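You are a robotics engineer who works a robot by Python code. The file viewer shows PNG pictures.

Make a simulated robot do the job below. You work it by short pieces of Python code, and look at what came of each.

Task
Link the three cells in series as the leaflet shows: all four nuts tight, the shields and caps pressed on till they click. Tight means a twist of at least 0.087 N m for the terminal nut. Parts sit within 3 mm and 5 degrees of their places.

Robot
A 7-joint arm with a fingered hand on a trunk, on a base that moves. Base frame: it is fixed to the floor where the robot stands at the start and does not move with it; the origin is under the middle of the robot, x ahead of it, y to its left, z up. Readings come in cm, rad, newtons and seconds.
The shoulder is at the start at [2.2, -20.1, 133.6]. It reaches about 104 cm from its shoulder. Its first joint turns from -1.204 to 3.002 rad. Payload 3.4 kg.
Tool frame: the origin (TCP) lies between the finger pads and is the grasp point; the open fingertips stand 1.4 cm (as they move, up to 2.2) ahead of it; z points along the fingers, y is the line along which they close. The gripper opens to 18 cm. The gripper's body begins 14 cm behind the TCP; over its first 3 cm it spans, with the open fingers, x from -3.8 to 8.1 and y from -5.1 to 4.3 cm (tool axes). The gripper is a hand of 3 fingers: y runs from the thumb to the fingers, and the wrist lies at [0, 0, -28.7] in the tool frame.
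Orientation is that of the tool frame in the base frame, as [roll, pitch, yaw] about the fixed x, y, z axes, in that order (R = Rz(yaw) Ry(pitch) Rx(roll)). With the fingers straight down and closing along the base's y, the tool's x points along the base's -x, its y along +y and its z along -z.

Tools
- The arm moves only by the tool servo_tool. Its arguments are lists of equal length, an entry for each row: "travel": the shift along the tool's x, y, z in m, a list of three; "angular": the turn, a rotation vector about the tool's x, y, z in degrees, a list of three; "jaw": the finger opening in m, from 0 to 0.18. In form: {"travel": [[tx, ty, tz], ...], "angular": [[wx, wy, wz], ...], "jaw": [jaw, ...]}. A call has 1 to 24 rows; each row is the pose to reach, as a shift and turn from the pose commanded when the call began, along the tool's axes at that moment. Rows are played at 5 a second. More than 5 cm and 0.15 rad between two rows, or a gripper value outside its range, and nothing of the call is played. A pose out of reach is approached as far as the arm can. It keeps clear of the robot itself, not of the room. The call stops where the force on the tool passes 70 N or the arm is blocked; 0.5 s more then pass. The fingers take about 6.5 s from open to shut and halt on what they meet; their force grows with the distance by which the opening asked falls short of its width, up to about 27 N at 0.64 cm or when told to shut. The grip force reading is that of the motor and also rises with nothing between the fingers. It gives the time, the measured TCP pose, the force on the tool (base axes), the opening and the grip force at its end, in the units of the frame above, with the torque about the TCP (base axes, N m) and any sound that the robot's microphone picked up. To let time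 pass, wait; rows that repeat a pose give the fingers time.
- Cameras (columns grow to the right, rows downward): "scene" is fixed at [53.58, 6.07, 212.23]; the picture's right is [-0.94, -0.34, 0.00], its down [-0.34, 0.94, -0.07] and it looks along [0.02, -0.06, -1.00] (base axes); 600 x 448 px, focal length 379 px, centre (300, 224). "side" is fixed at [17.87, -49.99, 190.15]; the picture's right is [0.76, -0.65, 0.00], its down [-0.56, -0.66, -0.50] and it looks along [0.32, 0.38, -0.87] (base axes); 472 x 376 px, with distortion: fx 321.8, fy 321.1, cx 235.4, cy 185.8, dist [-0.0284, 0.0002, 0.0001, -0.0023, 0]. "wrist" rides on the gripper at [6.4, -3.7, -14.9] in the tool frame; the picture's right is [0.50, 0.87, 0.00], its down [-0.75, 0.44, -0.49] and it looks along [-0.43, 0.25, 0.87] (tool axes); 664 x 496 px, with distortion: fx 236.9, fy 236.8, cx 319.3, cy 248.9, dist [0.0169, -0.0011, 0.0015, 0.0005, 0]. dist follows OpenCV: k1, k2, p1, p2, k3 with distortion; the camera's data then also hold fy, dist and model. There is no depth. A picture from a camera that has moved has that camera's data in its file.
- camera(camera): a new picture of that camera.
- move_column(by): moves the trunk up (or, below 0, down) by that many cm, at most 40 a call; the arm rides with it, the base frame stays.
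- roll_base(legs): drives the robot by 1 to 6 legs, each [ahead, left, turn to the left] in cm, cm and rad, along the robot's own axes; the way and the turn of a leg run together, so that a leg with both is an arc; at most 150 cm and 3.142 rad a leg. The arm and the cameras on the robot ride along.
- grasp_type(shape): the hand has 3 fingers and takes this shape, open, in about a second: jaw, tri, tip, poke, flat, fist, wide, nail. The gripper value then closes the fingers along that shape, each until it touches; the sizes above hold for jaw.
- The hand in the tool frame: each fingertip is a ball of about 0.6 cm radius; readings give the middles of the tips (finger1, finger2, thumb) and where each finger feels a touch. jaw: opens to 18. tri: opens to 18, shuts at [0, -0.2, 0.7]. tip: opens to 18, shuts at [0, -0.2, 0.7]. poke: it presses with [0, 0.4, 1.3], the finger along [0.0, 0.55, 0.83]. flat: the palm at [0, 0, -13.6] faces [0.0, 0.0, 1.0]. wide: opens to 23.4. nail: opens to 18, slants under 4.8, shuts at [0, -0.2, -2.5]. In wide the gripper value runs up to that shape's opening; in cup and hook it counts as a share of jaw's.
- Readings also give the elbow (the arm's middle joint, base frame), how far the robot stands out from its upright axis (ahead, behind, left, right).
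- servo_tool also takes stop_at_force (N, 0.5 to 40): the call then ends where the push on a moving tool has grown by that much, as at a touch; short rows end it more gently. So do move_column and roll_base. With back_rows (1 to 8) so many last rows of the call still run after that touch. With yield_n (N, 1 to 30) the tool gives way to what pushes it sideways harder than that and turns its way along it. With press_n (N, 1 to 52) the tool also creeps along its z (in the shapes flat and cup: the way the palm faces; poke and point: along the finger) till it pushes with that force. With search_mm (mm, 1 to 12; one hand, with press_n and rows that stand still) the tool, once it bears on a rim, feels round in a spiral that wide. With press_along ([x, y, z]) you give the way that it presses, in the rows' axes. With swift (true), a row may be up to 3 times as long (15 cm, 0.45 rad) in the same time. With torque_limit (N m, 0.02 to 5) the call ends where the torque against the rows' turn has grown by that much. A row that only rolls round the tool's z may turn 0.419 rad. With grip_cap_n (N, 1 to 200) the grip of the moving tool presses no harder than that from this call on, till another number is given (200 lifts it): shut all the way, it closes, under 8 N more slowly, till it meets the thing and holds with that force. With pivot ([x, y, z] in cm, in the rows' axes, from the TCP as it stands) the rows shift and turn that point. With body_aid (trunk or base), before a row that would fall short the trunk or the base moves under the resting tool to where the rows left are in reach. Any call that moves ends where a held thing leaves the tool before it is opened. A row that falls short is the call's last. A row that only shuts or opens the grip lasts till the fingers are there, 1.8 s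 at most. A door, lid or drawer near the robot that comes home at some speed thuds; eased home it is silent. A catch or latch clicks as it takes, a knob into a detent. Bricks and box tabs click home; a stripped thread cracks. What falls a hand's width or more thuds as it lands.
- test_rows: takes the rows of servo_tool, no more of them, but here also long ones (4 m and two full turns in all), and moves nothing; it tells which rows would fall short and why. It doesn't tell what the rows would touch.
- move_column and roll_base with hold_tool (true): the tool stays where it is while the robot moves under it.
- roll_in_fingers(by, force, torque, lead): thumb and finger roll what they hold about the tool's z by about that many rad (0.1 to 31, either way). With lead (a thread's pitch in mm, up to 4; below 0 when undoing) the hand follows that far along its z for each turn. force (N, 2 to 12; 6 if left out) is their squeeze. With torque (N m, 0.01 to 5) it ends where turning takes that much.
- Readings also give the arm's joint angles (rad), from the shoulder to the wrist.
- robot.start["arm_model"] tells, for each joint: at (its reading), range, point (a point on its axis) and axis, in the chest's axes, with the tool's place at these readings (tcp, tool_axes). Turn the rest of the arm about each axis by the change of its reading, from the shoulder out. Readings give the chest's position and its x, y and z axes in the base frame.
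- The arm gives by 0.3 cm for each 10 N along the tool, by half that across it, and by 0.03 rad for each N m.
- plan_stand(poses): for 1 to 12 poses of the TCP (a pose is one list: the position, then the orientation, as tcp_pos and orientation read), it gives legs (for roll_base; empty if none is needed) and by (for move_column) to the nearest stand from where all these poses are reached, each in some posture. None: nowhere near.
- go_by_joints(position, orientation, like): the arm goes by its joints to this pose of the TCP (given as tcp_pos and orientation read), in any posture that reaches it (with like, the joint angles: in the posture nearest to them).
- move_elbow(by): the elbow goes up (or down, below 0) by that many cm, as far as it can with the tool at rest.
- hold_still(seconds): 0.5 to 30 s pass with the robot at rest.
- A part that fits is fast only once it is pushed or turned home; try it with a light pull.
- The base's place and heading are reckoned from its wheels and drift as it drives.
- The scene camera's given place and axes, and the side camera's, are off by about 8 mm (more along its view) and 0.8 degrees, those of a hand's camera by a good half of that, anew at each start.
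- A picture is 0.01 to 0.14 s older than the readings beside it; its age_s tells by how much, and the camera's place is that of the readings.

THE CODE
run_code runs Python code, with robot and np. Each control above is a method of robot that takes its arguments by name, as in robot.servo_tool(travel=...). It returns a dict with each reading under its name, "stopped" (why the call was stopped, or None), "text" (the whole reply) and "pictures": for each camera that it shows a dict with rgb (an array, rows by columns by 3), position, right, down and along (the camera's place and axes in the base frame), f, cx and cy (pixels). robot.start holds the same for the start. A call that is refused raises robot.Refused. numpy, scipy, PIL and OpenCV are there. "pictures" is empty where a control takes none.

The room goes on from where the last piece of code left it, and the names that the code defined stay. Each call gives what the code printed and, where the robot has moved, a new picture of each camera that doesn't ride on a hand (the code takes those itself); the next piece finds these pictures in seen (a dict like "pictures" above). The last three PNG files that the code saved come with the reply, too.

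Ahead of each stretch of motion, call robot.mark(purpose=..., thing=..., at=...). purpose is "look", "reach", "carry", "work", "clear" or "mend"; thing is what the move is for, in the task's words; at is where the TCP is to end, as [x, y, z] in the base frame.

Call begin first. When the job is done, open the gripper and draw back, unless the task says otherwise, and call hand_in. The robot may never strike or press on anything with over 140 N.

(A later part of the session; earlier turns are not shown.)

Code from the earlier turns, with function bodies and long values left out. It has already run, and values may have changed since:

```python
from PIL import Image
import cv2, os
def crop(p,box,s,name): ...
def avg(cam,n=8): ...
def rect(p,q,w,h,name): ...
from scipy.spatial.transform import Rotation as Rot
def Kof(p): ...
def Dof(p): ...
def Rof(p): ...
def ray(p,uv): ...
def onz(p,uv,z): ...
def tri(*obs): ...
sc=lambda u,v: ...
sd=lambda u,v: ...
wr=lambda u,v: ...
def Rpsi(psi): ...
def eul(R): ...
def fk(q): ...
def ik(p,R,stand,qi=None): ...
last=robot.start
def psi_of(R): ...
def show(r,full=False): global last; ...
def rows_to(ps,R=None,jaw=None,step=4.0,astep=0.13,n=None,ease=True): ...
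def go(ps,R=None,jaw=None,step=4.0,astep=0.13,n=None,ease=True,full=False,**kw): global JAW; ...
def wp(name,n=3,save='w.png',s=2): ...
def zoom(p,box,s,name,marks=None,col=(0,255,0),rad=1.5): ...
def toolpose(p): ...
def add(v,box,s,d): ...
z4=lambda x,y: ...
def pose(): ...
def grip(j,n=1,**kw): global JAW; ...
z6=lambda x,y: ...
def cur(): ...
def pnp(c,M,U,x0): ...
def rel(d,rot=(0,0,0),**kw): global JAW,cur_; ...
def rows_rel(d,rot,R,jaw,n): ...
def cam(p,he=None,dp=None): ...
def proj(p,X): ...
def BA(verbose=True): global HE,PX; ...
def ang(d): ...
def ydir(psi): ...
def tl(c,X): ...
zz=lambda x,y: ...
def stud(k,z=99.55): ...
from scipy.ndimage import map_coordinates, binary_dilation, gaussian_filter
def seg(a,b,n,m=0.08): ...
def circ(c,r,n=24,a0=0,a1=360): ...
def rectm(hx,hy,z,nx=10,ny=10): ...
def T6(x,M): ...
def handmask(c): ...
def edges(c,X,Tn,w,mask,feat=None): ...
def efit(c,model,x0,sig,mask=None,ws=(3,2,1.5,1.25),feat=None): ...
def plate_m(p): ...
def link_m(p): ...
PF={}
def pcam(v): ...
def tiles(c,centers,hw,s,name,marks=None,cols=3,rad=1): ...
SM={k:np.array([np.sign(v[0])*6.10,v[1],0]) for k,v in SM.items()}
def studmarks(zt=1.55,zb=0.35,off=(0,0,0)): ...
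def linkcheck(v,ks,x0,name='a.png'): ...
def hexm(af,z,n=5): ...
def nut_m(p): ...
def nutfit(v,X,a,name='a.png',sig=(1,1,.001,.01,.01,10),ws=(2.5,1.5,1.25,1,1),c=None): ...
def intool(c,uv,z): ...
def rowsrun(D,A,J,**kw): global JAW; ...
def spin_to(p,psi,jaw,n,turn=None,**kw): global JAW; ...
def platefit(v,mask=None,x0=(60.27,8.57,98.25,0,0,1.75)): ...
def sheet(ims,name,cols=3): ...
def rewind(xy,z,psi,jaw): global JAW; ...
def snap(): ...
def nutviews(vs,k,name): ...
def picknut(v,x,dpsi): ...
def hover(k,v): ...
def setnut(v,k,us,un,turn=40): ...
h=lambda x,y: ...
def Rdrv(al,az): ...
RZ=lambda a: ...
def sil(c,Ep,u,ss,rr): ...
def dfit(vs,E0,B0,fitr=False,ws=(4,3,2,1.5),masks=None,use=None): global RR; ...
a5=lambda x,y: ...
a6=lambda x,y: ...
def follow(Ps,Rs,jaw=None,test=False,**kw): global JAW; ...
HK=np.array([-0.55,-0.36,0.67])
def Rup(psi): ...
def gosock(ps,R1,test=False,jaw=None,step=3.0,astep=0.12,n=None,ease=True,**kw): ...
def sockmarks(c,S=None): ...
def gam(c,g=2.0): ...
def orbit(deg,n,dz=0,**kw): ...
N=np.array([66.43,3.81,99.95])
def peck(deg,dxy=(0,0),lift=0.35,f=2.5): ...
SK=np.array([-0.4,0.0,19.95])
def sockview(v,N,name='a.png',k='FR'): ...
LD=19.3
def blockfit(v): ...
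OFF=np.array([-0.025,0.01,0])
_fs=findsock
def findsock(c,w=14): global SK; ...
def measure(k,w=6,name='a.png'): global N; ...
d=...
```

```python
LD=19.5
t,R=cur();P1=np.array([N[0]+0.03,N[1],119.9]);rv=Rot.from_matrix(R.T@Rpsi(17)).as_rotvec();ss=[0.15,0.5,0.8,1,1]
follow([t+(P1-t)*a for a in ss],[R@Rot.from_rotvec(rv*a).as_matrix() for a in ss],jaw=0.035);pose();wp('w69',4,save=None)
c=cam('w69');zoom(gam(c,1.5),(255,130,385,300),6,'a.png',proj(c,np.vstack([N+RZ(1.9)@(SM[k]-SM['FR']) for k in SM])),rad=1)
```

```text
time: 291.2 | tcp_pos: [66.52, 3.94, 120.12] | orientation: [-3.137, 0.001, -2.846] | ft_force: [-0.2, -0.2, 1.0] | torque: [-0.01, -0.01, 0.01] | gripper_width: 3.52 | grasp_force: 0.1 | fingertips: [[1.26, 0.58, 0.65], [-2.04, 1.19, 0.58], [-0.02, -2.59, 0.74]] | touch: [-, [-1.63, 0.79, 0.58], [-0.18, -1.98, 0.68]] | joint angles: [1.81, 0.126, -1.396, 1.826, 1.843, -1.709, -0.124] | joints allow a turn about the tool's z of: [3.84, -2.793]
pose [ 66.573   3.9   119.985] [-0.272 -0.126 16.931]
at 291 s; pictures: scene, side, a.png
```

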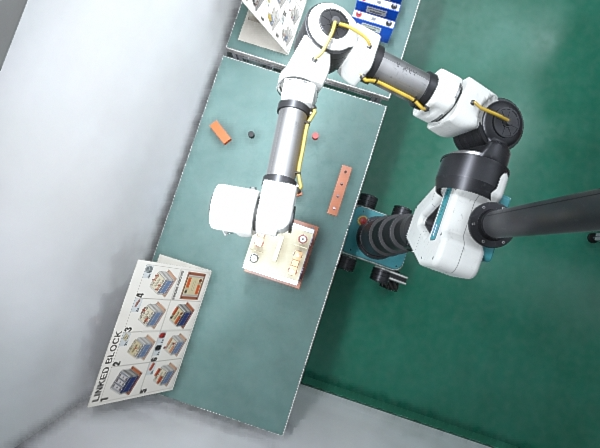

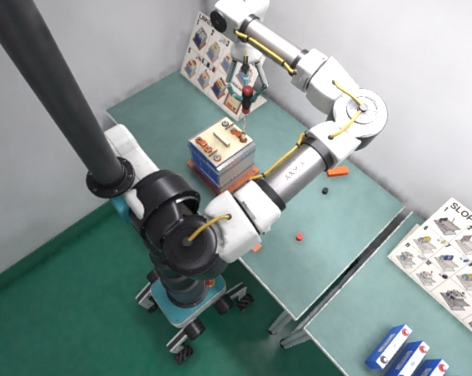

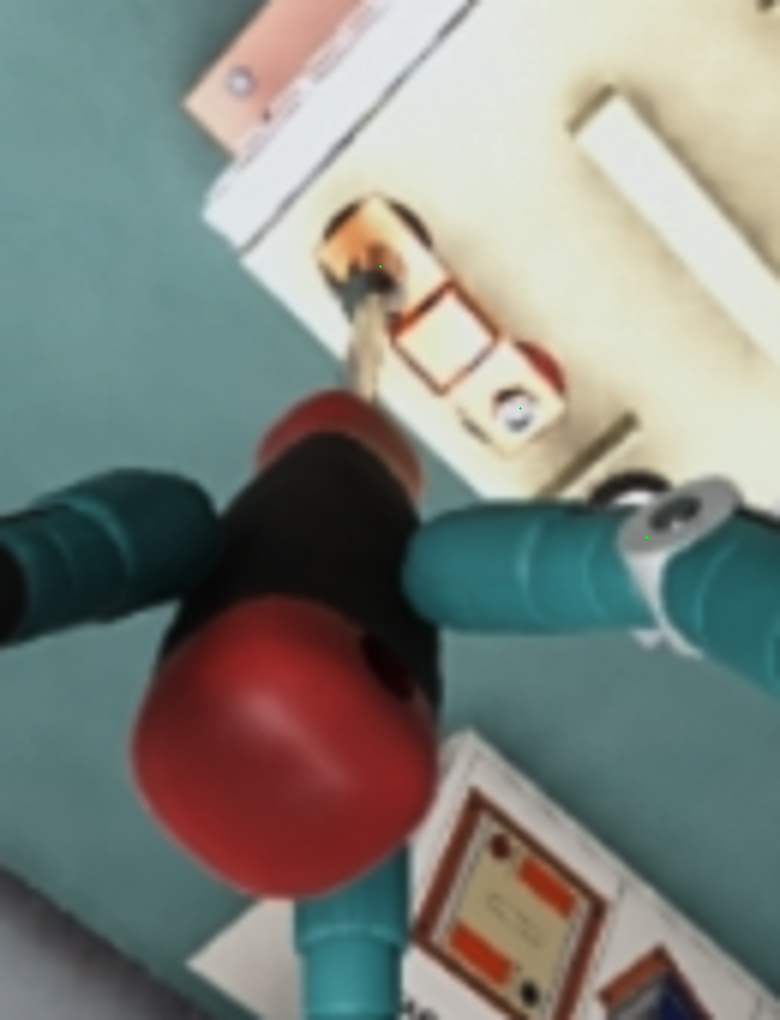

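```python
grip(0.0,1,grip_cap_n=8);d=measure('FR',w=16,name='b.png');c=cam('t');dh=N-(c['T']+c['RT']@HK);print('handle off',dh)
rel([dh[0],dh[1],0],n=3);d=measure('FR');c=cam('t');print('handle off',N-(c['T']+c['RT']@HK))
```

```text
time: 293.7 | tcp_pos: [66.5, 3.96, 120.12] | orientation: [-3.137, 0.001, -2.846] | ft_force: [-0.3, 0.2, 0.5] | mean force: [-0.03, -0.07, -0.02] | torque: [0.02, 0.01, 0.01] | gripper_width: 0.0 | grasp_force: 3.3 | fingertips: [[0.31, 0.17, 0.82], [-0.67, 0.3, 0.79], [-0.02, -0.73, 0.7]] | joint angles: [1.81, 0.126, -1.396, 1.827, 1.843, -1.709, -0.124] | joints allow a turn about the tool's z of: [3.84, -2.793] | heard: thud
SK [ 1.209 -1.257 20.045] HK [-0.23  -0.142  0.63 ] score 45
fit [60.264  8.609 98.304 -0.003 -0.013  2.032] n 62 med 0.09
socket-N [-0.642 -1.505  0.043] shoulder at [335. 387.] nuts at {'FL': [818.0, 903.0], 'FM': [608.0, 689.0], 'FR': [376.0, 453.0]}
handle off [ -0.304  -0.014 -19.456]
time: 294.8 | tcp_pos: [66.13, 3.86, 119.98] | orientation: [-3.137, 0.001, -2.846] | ft_force: [-0.6, 0.4, 0.3] | torque: [-0.02, -0.02, 0.0] | gripper_width: 0.0 | grasp_force: 3.2 | fingertips: [[0.28, 0.33, 0.7], [-0.67, 0.3, 0.79], [-0.02, -0.73, 0.7]] | joint angles: [1.81, 0.127, -1.395, 1.838, 1.847, -1.709, -0.115] | joints allow a turn about the tool's z of: [3.84, -2.793]
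SK [ 1.426 -0.265 20.063] HK [-0.182 -0.112  0.63 ] score 48
fit [60.194  8.599 98.263 -0.007  0.005  2.067] n 62 med 0.11
socket-N [-1.484 -0.669  0.047] shoulder at [339. 378.] nuts at {'FL': [743.0, 888.0], 'FM': [532.0, 676.0], 'FR': [301.0, 441.0]}
handle off [  0.09    0.022 -19.482]
at 295 s; pictures: scene, side, b.png, a.png
```

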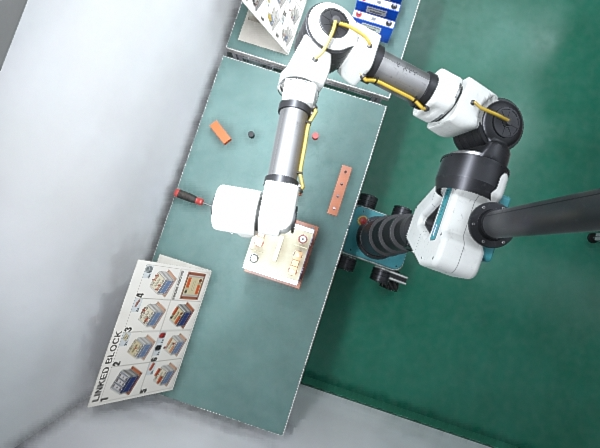

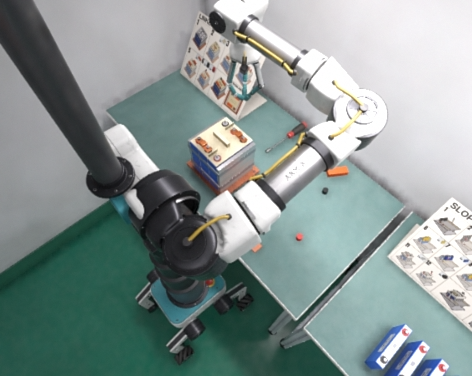

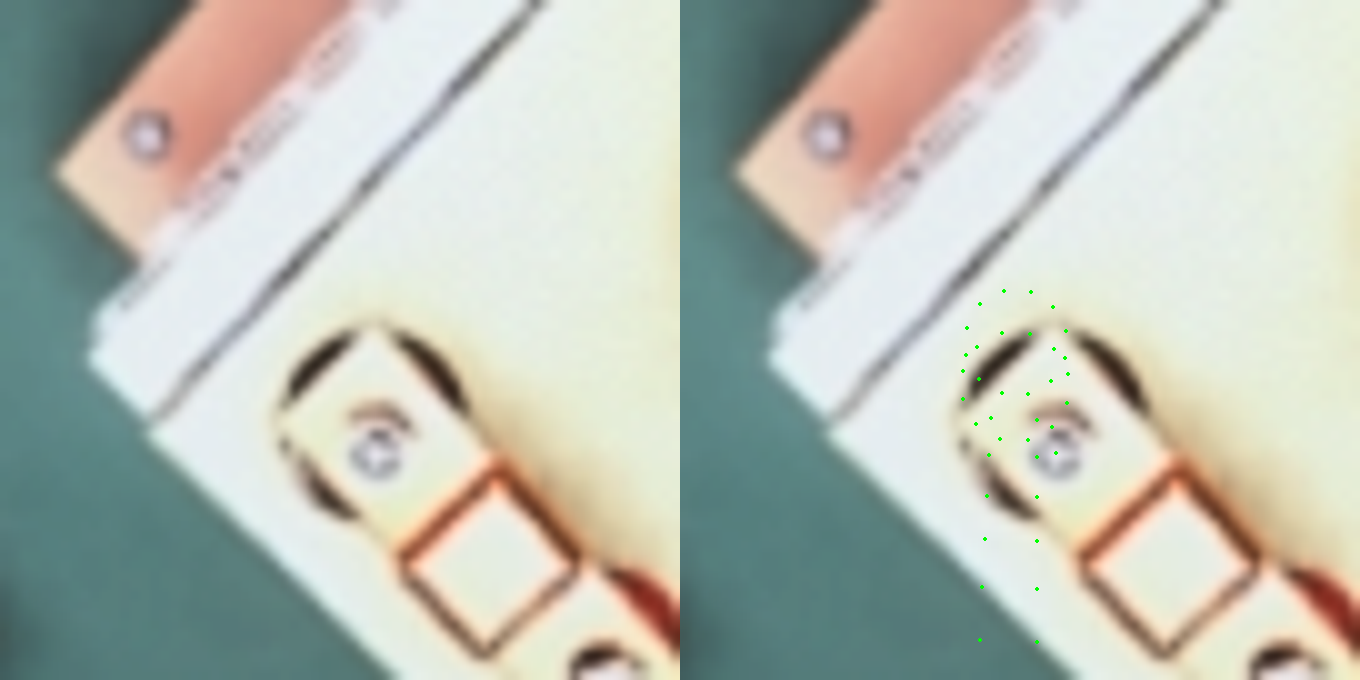

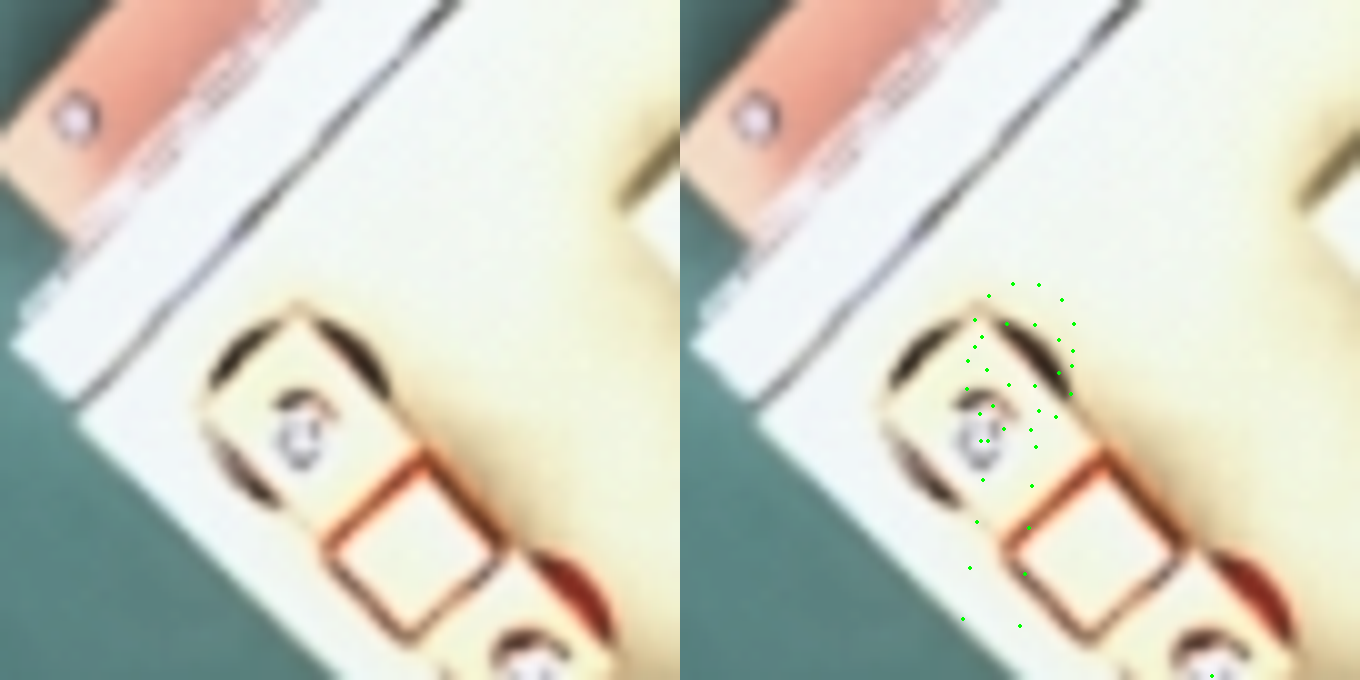

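```python
import inspect
S1=avg('scene',10); D1=avg('side',10); wp('w70',6,save=None)
zoom(S1,(120,60,420,300),4,'a.png'); zoom(D1,(200,90,400,260),5,'b.png'); zoom(cam('w70'),(0,0,664,496),2,'c.png')
print(last['text'])
```

```text
time: 294.8
tcp_pos: [66.13, 3.86, 119.98]
orientation: [-3.137, 0.001, -2.846]
ft_force: [-0.6, 0.4, 0.3]
torque: [-0.02, -0.02, 0.0]
gripper_width: 0.0
grasp_force: 3.2
shape: tip
fingertips: [[0.28, 0.33, 0.7], [-0.67, 0.3, 0.79], [-0.02, -0.73, 0.7]]
joint angles: [1.81, 0.127, -1.395, 1.838, 1.847, -1.709, -0.115]
elbow: [62.25, -32.19, 143.26]
joints allow a turn about the tool's z of: [3.84, -2.793]
trunk travel left (down, up): [-44.3, 9.9]
robot x, y, heading: [22.33, -10.11, 0.002]
stands out: [48.2, 28.8, 25.8, 28.6]
chest position: [23.34, -10.57, 133.69]
chest axes: [[1.0, 0.0016, -0.0085], [-0.0016, 1.0, 0.0016], [0.0085, -0.0016, 1.0]]
at 295 s; pictures: a.png, b.png, c.png
```

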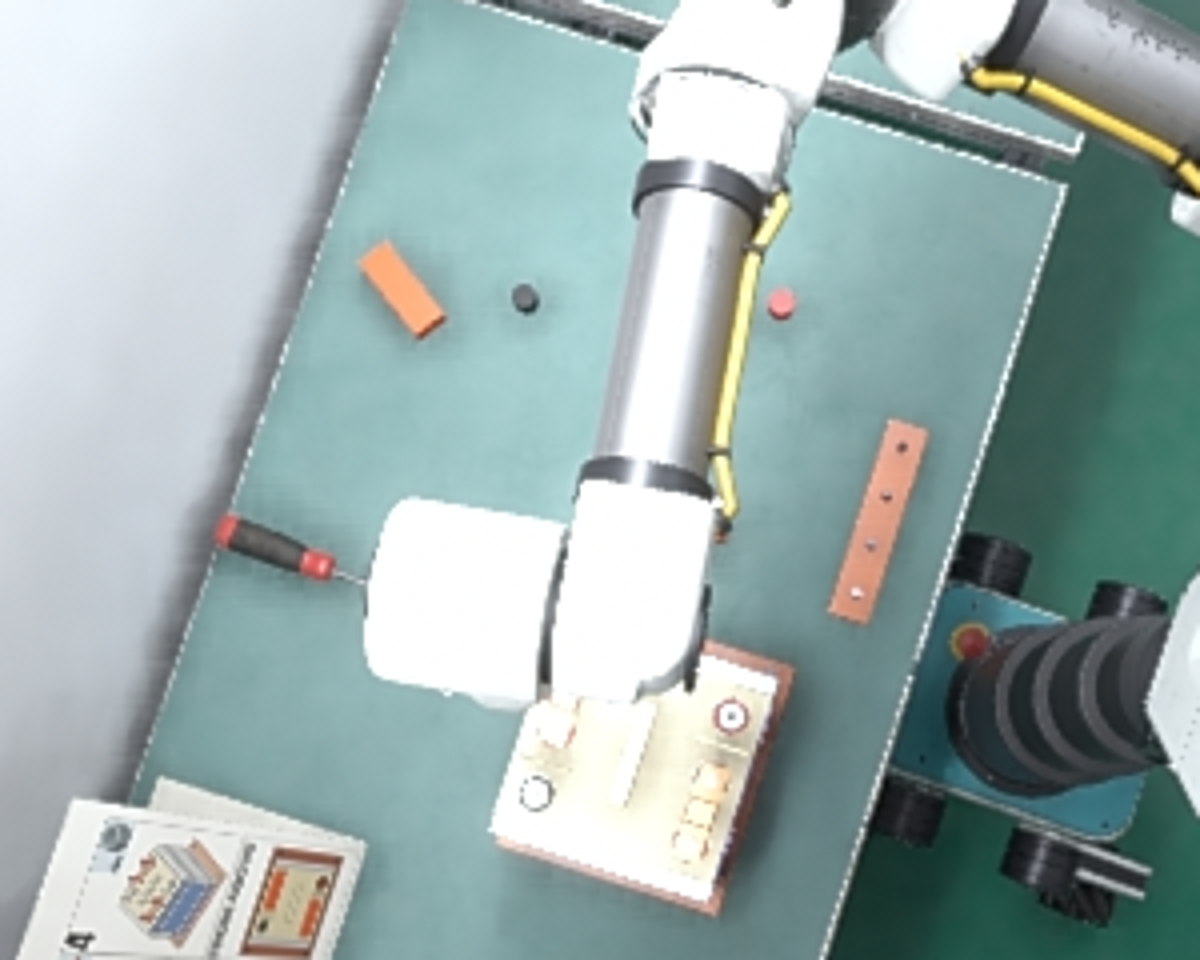

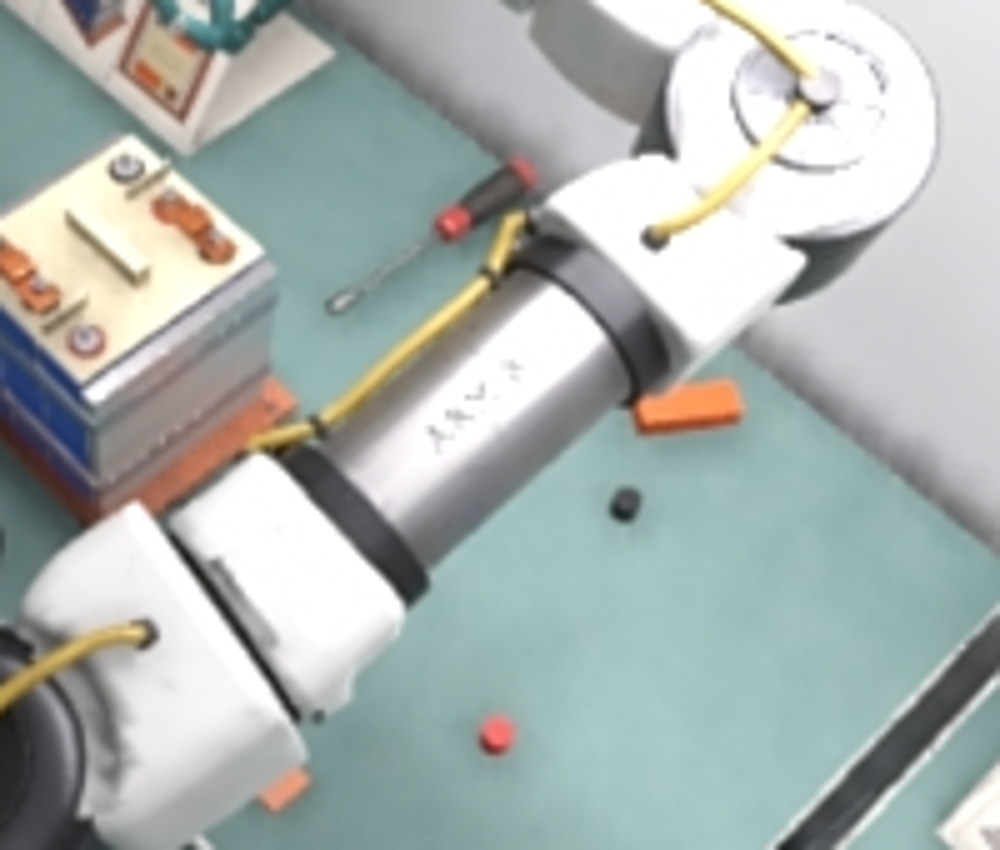

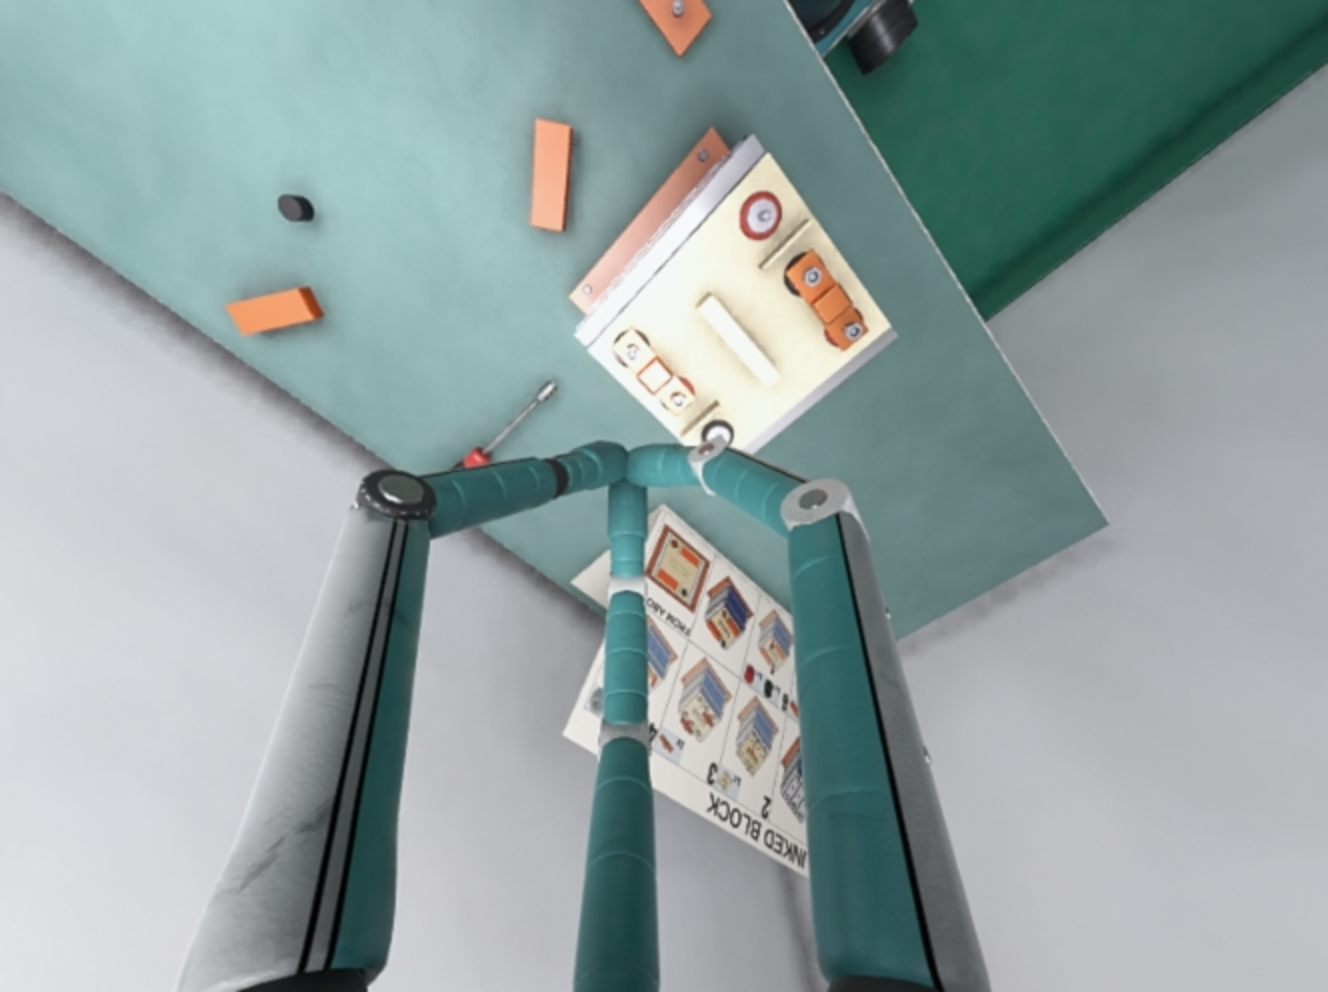

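```python
FRp=stud('FR',100);print(FRp,[stud(k,100).round(2) for k in ('FM','NL','NM')],SM,OFF)
robot.mark(purpose='reach',thing='terminal nut',at=[float(FRp[0]),float(FRp[1])-1.0,101.2])
r=show(robot.grasp_type(shape='poke'),True)
wp('w71',4,save='c.png')
```

```text
[ 66.412   3.725 100.   ] [array([ 66.25,   8.72, 100.  ]), array([ 53.89,  13.32, 100.  ]), array([ 54.05,   8.32, 100.  ])] {'NL': array([-6.1,  5. ,  0. ]), 'NM': array([-6.1,  0. ,  0. ]), 'NR': array([-6.1, -5. ,  0. ]), 'FL': array([6.1, 5. , 0. ]), 'FM': array([6.1, 0. , 0. ]), 'FR': array([ 6.1, -5. ,  0. ])} [-0.025  0.01   0.   ]
time: 296.4
tcp_pos: [66.12, 3.86, 119.98]
orientation: [-3.137, 0.001, -2.846]
ft_force: [-0.1, -0.5, -0.1]
torque: [0.01, -0.01, 0.0]
gripper_width: 0.0
grasp_force: 0.1
shape: poke
fingertips: [[1.27, 0.81, -4.35], [-1.27, 0.76, -4.5], [0.0, 0.34, 0.69]]
joint angles: [1.81, 0.127, -1.395, 1.838, 1.847, -1.709, -0.115]
elbow: [62.45, -32.29, 143.36]
trunk travel left (down, up): [-44.3, 9.9]
robot x, y, heading: [22.33, -10.11, 0.002]
stands out: [50.4, 28.8, 25.8, 28.6]
chest position: [23.34, -10.57, 133.69]
chest axes: [[1.0, 0.0016, -0.0085], [-0.0016, 1.0, 0.0017], [0.0085, -0.0016, 1.0]]
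at 296 s; pictures: scene, side, c.png
```

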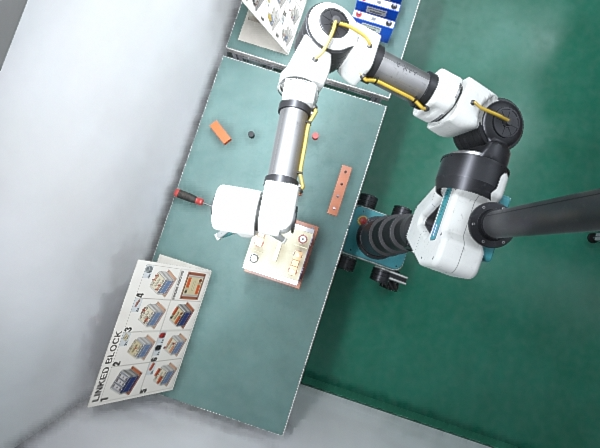

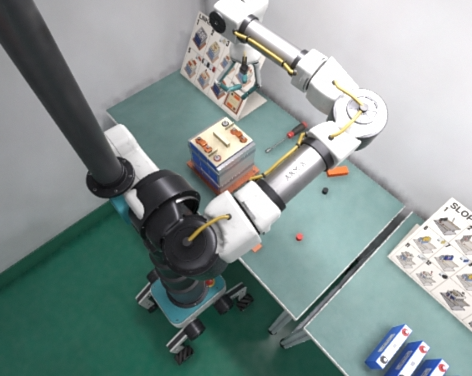

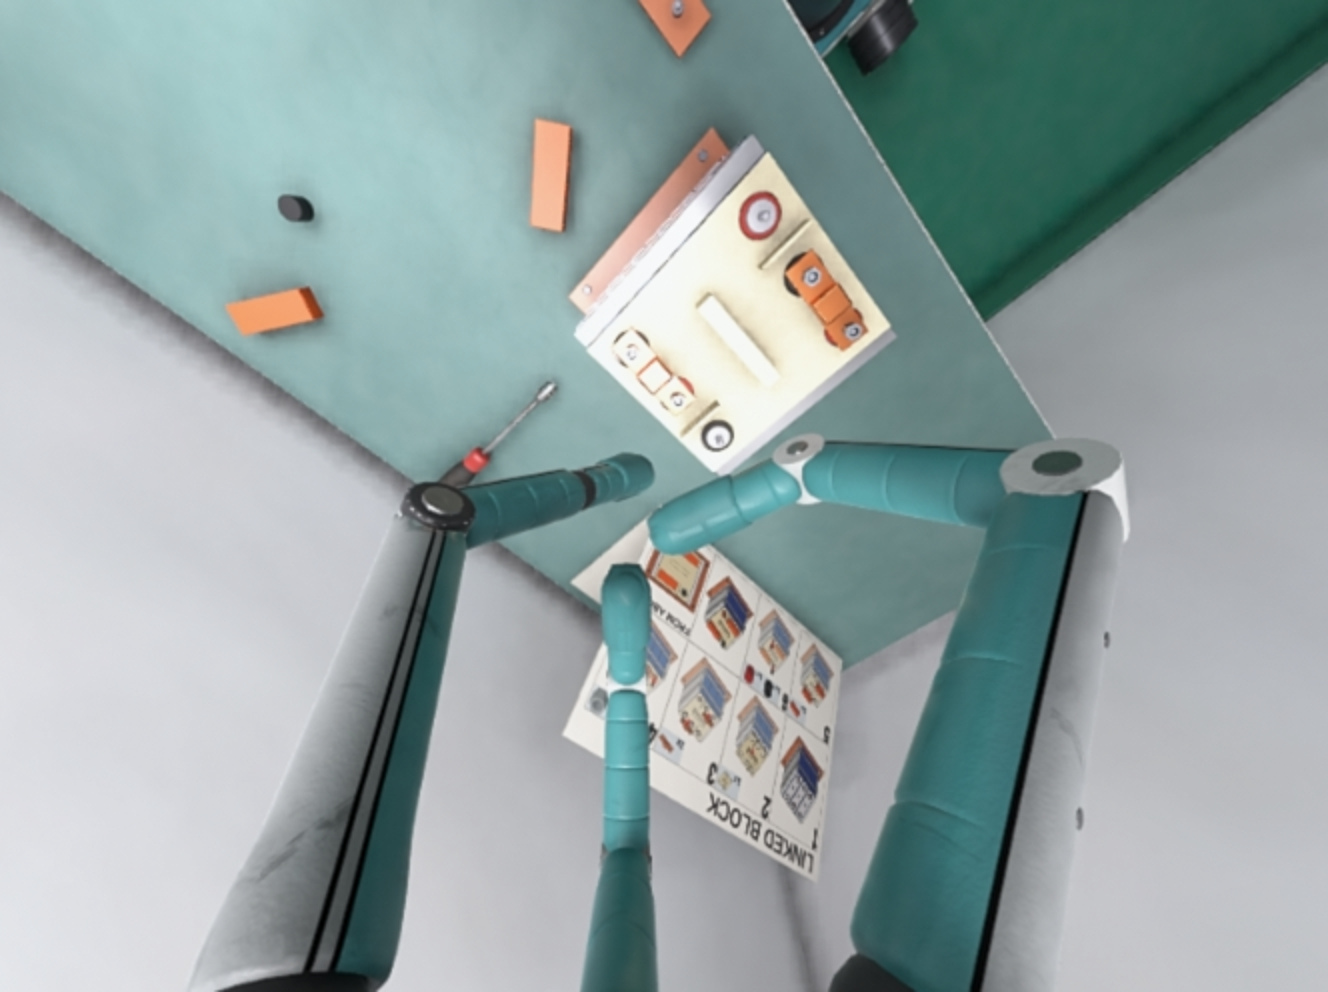

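```python
TB=np.array([0,0.34,0.69]);JAW=0.0
def ball():
    t,R=cur();return t+R@np.array(last['fingertips'][2])
def u2(a): return np.array([np.cos(np.radians(a)),np.sin(np.radians(a)),0])
ST={'FR':np.array([66.42,3.78,0]),'FM':np.array([66.25,8.77,0]),'NM':np.array([54.02,8.33,0]),'NL':np.array([53.87,13.33,0]),'FL':np.array([66.1,13.75,0]),'NR':np.array([54.2,3.35,0])}
Z=np.array([0,0,1.])
R=Rpsi(10)
b=ST['FR']+1.0*u2(-60)+101.6*Z
go([b-R@TB+3*Z,b-R@TB],R,0.0,step=3.0)
print(ball())
wp('w72',6,save=None)
x=nutfit('w72',[66.42,3.78,99.85],0)
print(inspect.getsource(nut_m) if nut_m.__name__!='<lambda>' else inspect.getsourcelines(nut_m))
c=cam('w72');u=proj(c,ST['FR']+99.5*Z)[0];zoom(c,(u[0]-50,u[1]-45,u[0]+70,u[1]+75),8,'b.png')
```

```text
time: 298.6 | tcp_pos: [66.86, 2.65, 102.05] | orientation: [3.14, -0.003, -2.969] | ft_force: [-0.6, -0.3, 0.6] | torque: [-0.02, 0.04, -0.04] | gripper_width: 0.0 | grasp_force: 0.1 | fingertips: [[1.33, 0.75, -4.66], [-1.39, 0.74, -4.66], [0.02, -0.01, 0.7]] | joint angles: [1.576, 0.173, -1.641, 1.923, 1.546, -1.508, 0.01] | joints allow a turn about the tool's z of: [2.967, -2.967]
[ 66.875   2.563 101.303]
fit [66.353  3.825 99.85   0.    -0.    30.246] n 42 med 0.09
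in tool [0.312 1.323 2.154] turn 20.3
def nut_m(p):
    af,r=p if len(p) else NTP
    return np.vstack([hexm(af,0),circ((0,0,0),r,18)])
at 299 s; pictures: scene, side, a.png, b.png
```

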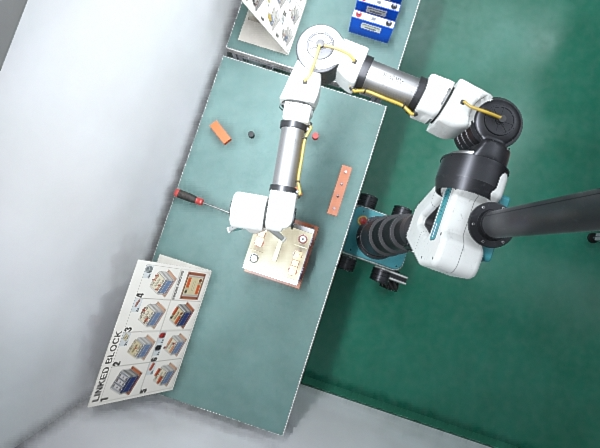

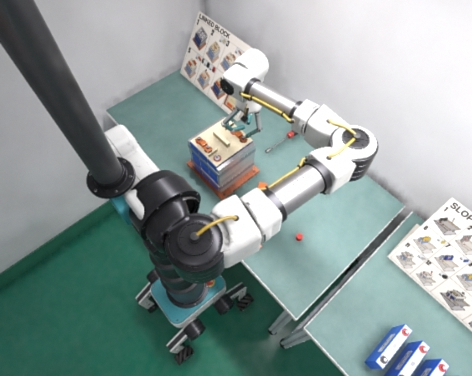

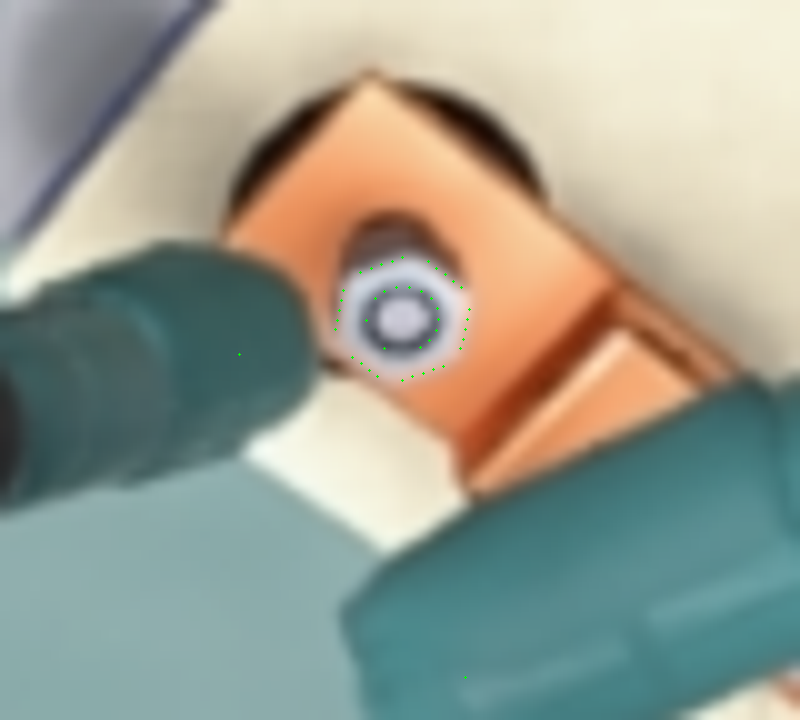

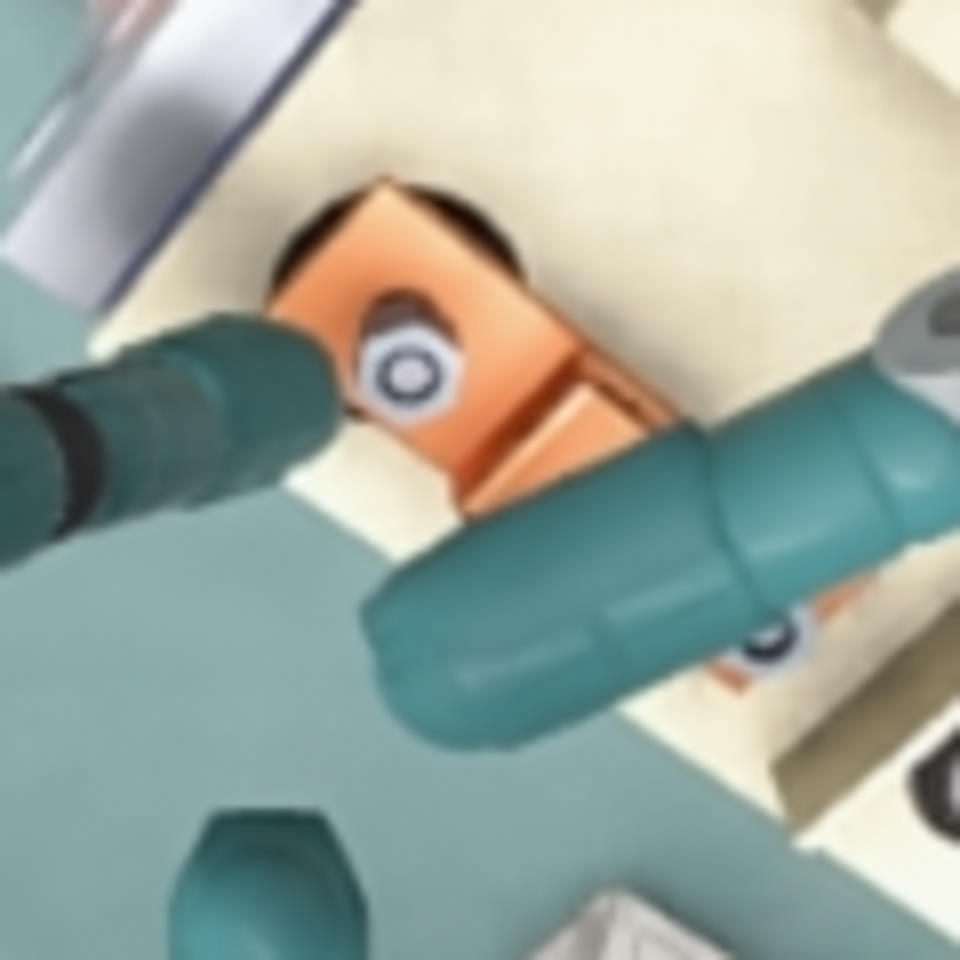

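```python
ST['FR']=np.array([66.36,3.82,0]);C=ST['FR']
robot.mark(purpose='work',thing='terminal nut',at=[66.4,2.8,100.45])
go([C+1.55*u2(-15)+101.6*Z,C+1.55*u2(15)+101.0*Z,C+1.5*u2(15)+100.5*Z],Rpsi(5),0.0,n=6,stop_at_force=8)
wp('w73',3,save=None)
P=[C+r*u2(a)+100.45*Z for r,a in[(1.2,8),(1.0,0),(1.0,-12)]]
follow(P,[Rpsi(5)]*3,0.0)
wp('w74',3,save=None)
def look(vs,k,name='a.png',s=8,w=36):
    ims=[]
    for v in vs:
        c=cam(v);u=proj(c,ST[k]+99.5*Z)[0];ims.append(zoom(c,(u[0]-w,u[1]-w,u[0]+w,u[1]+w),s,None))
    W=Image.new('RGB',(sum(i.width for i in ims),ims[0].height));o=0
    for i in ims: W.paste(i,(o,0));o+=i.width
    W.save(name)
look(['w73','w74'],'FR')
```

```text
time: 300.2 | tcp_pos: [67.91, 4.27, 100.79] | orientation: [3.137, -0.005, -3.053] | ft_force: [0.2, -0.5, -0.8] | torque: [0.0, 0.03, 0.0] | gripper_width: 0.0 | grasp_force: 0.1 | fingertips: [[1.33, 0.75, -4.66], [-1.39, 0.74, -4.66], [0.02, -0.01, 0.7]] | joint angles: [1.553, 0.131, -1.651, 1.855, 1.525, -1.496, 0.068] | joints allow a turn about the tool's z of: [2.967, -2.967]
time: 301.2 | tcp_pos: [67.46, 3.64, 100.47] | orientation: [-3.141, 0.007, -3.052] | ft_force: [1.5, 2.1, -0.3] | torque: [-0.03, -0.03, 0.0] | gripper_width: 0.0 | grasp_force: 0.1 | fingertips: [[1.33, 0.75, -4.66], [-1.39, 0.74, -4.66], [0.02, 0.12, 0.74]] | touch: [-, -, [0.47, 0.04, 0.61]] | joint angles: [1.55, 0.145, -1.662, 1.892, 1.506, -1.492, 0.091] | joints allow a turn about the tool's z of: [2.967, -2.967]
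at 301 s; pictures: scene, side, a.png
```

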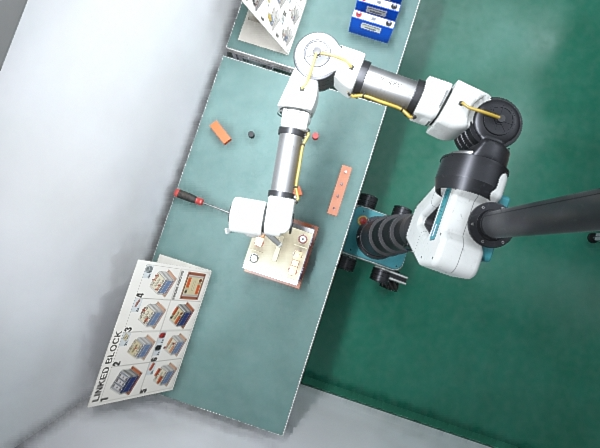

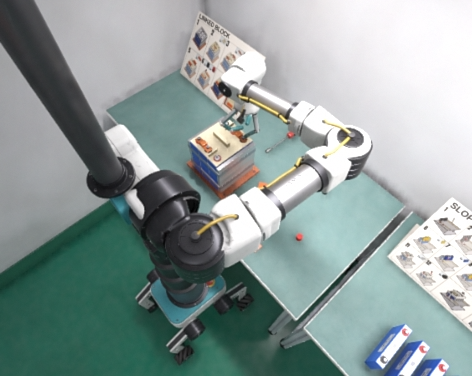

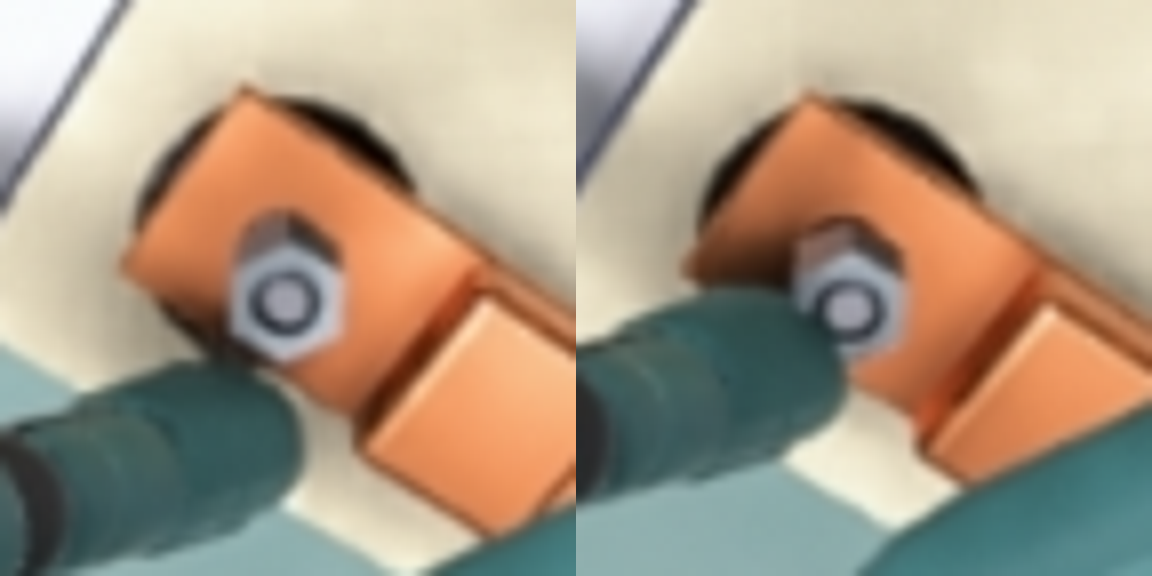

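```python
P=[C+r*u2(a)+100.45*Z for r,a in[(0.93,-30),(0.95,-50),(0.98,-70),(1.0,-90)]]
follow(P,[Rpsi(5)]*len(P),0.0)
wp('w75',3,save=None)
P=[C+r*u2(a)+100.45*Z for r,a in[(1.0,-102)]]
follow(P,[Rpsi(5)]*len(P),0.0)
wp('w76',3,save=None)
look(['w75','w76'],'FR')
```

```text
time: 302.3 | tcp_pos: [66.28, 2.88, 100.39] | orientation: [-3.141, -0.002, -3.06] | ft_force: [0.1, -0.3, 0.1] | torque: [0.02, -0.02, 0.03] | gripper_width: 0.0 | grasp_force: 0.0 | fingertips: [[1.33, 0.75, -4.66], [-1.39, 0.74, -4.66], [0.0, -0.06, 0.67]] | joint angles: [1.548, 0.166, -1.66, 1.934, 1.511, -1.497, 0.12] | joints allow a turn about the tool's z of: [2.793, -2.967]
time: 303.1 | tcp_pos: [66.2, 2.77, 100.46] | orientation: [-3.14, -0.002, -3.05] | ft_force: [0.0, -0.8, 0.1] | torque: [0.01, -0.01, -0.02] | gripper_width: 0.0 | grasp_force: 0.2 | fingertips: [[1.33, 0.75, -4.66], [-1.39, 0.74, -4.66], [0.05, -0.08, 0.78]] | touch: [-, -, [-0.16, 0.45, 0.81]] | joint angles: [1.548, 0.168, -1.658, 1.936, 1.515, -1.497, 0.113] | joints allow a turn about the tool's z of: [2.793, -2.967]
at 303 s; pictures: scene, side, a.png
```

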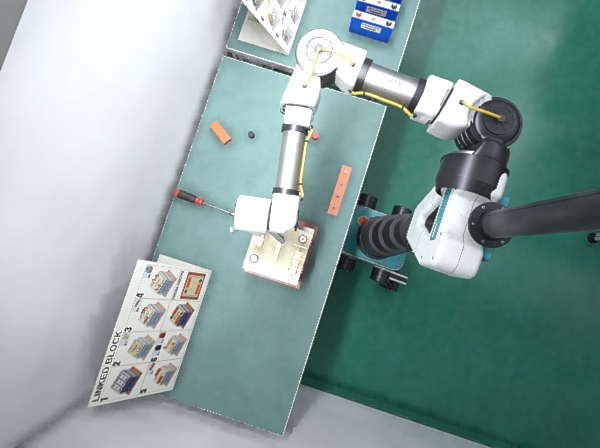

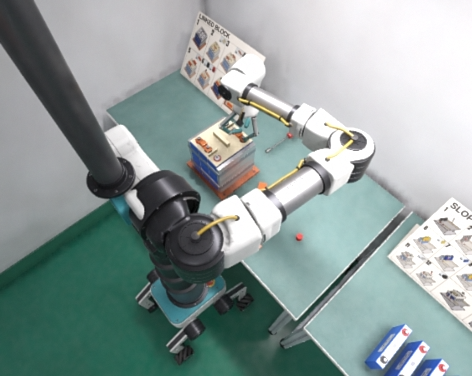

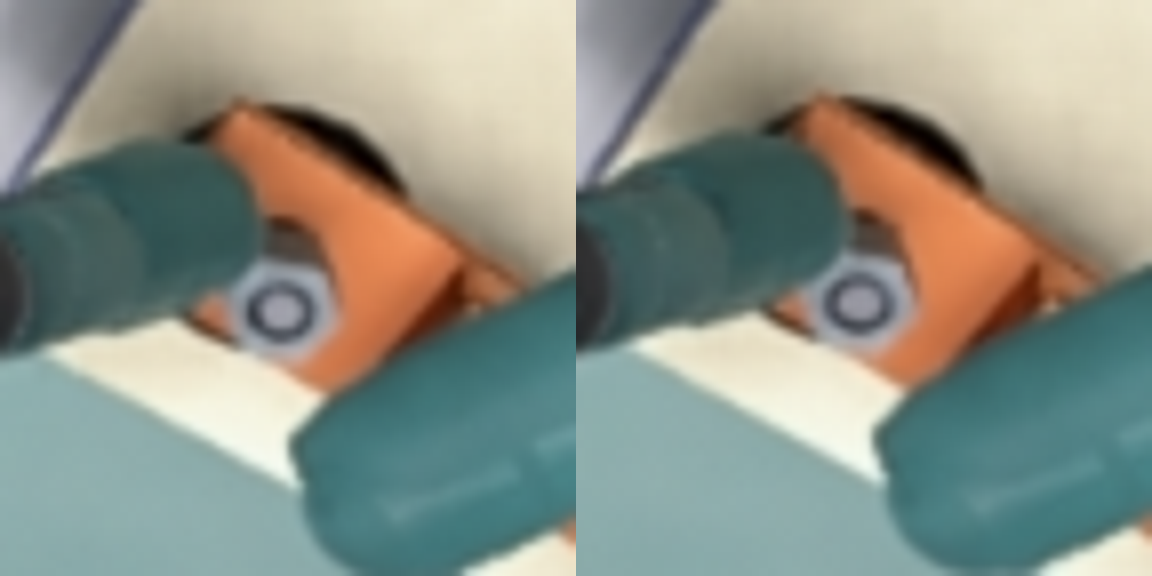

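```python
P=[C+r*u2(a)+100.45*Z for r,a in[(0.78,-112),(0.75,-130)]]
follow(P,[Rpsi(5)]*len(P),0.0)
wp('w77',3,save=None)
P=[C+r*u2(a)+100.45*Z for r,a in[(0.75,-145)]]
follow(P,[Rpsi(5)]*len(P),0.0)
wp('w78',3,save=None)
look(['w76','w77','w78'],'FR',s=7)
```

```text
time: 304.0 | tcp_pos: [65.96, 3.18, 100.57] | orientation: [3.14, 0.004, -3.061] | ft_force: [-0.2, -3.4, 0.3] | torque: [-0.03, -0.03, -0.01] | gripper_width: 0.0 | grasp_force: 0.0 | fingertips: [[1.33, 0.75, -4.66], [-1.39, 0.74, -4.66], [0.03, -0.24, 0.88]] | touch: [-, -, [-0.21, 0.22, 0.77]] | joint angles: [1.555, 0.161, -1.669, 1.944, 1.508, -1.487, 0.138] | joints allow a turn about the tool's z of: [2.793, -3.142]
time: 304.8 | tcp_pos: [65.69, 3.42, 100.36] | orientation: [-3.14, -0.008, -3.05] | ft_force: [-3.1, -2.2, 0.8] | torque: [-0.01, 0.04, 0.04] | gripper_width: 0.0 | grasp_force: 0.1 | fingertips: [[1.33, 0.75, -4.66], [-1.39, 0.74, -4.66], [0.05, 0.1, 0.72]] | touch: [-, -, [-0.4, 0.1, 0.7]] | joint angles: [1.552, 0.15, -1.667, 1.93, 1.518, -1.489, 0.126] | joints allow a turn about the tool's z of: [2.793, -2.967]
at 305 s; pictures: scene, side, a.png
```

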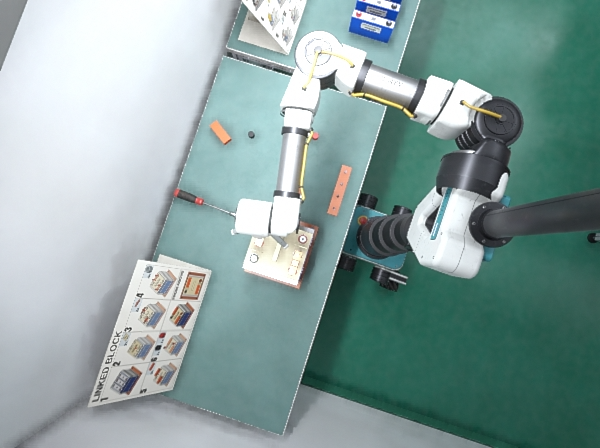

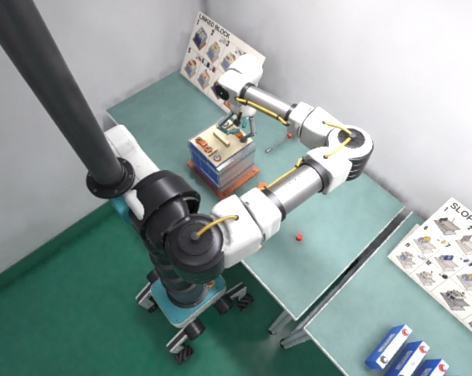

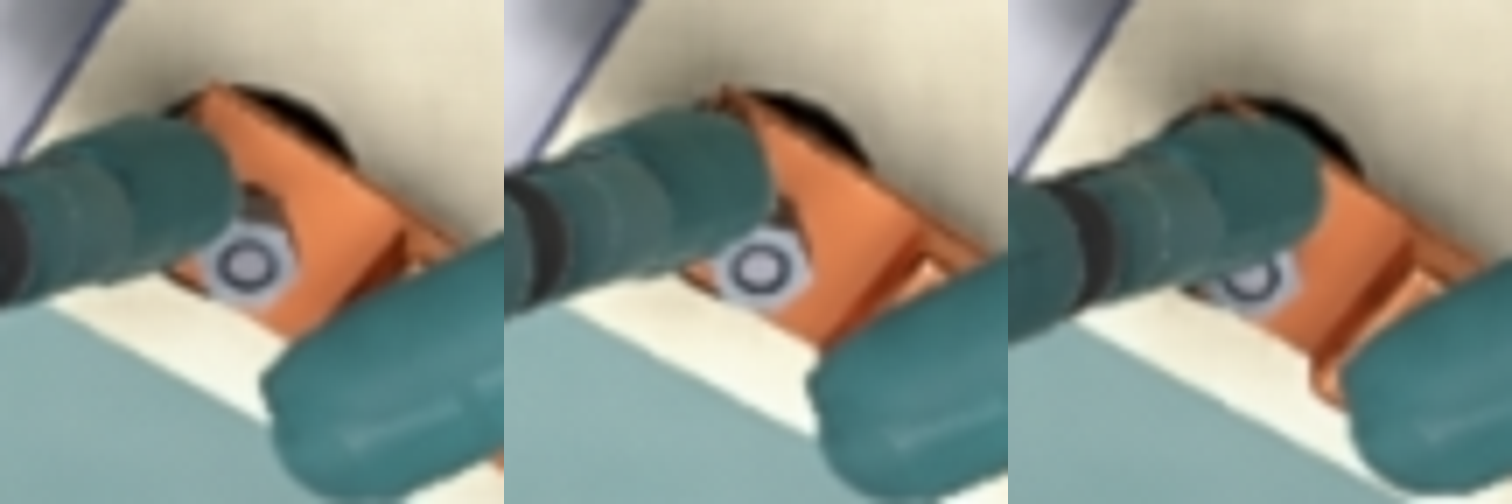

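```python
for v,a in [('w73',30),('w74',22),('w75',0),('w76',0),('w77',0)]:
    x=nutfit(v,[66.36,3.82,99.85],a,name='a.png');c=cam(v);d=tl(c,x[:3])-c['tips'][2];print(v,'rel ball',d.round(2),np.hypot(*d[:2]).round(2))
```

```text
fit [66.42   3.829 99.85  -0.     0.    32.164] n 45 med 0.13
in tool [ 1.463 -0.324  0.896] turn 27.0
w73 rel ball [ 1.44 -0.31  0.2 ] 1.48
fit [ 66.429   3.778  99.85   -0.      0.    -13.794] n 35 med 0.2
in tool [1.008 0.286 0.59 ] turn -18.9
w74 rel ball [ 0.99  0.17 -0.15] 1.0
fit [66.447  3.816 99.85   0.    -0.    -8.037] n 41 med 0.12
in tool [-0.263  0.947  0.534] turn -12.7
w75 rel ball [-0.26  1.01 -0.14] 1.04
fit [66.392  3.803 99.85   0.    -0.    -7.11 ] n 38 med 0.19
in tool [-0.324  0.943  0.591] turn -12.4
w76 rel ball [-0.37  1.02 -0.19] 1.09
fit [66.376  3.854 99.85  -0.    -0.    -8.754] n 38 med 0.18
in tool [-0.602  0.677  0.702] turn -13.4
w77 rel ball [-0.63  0.92 -0.18] 1.11
at 305 s; pictures: a.png
```

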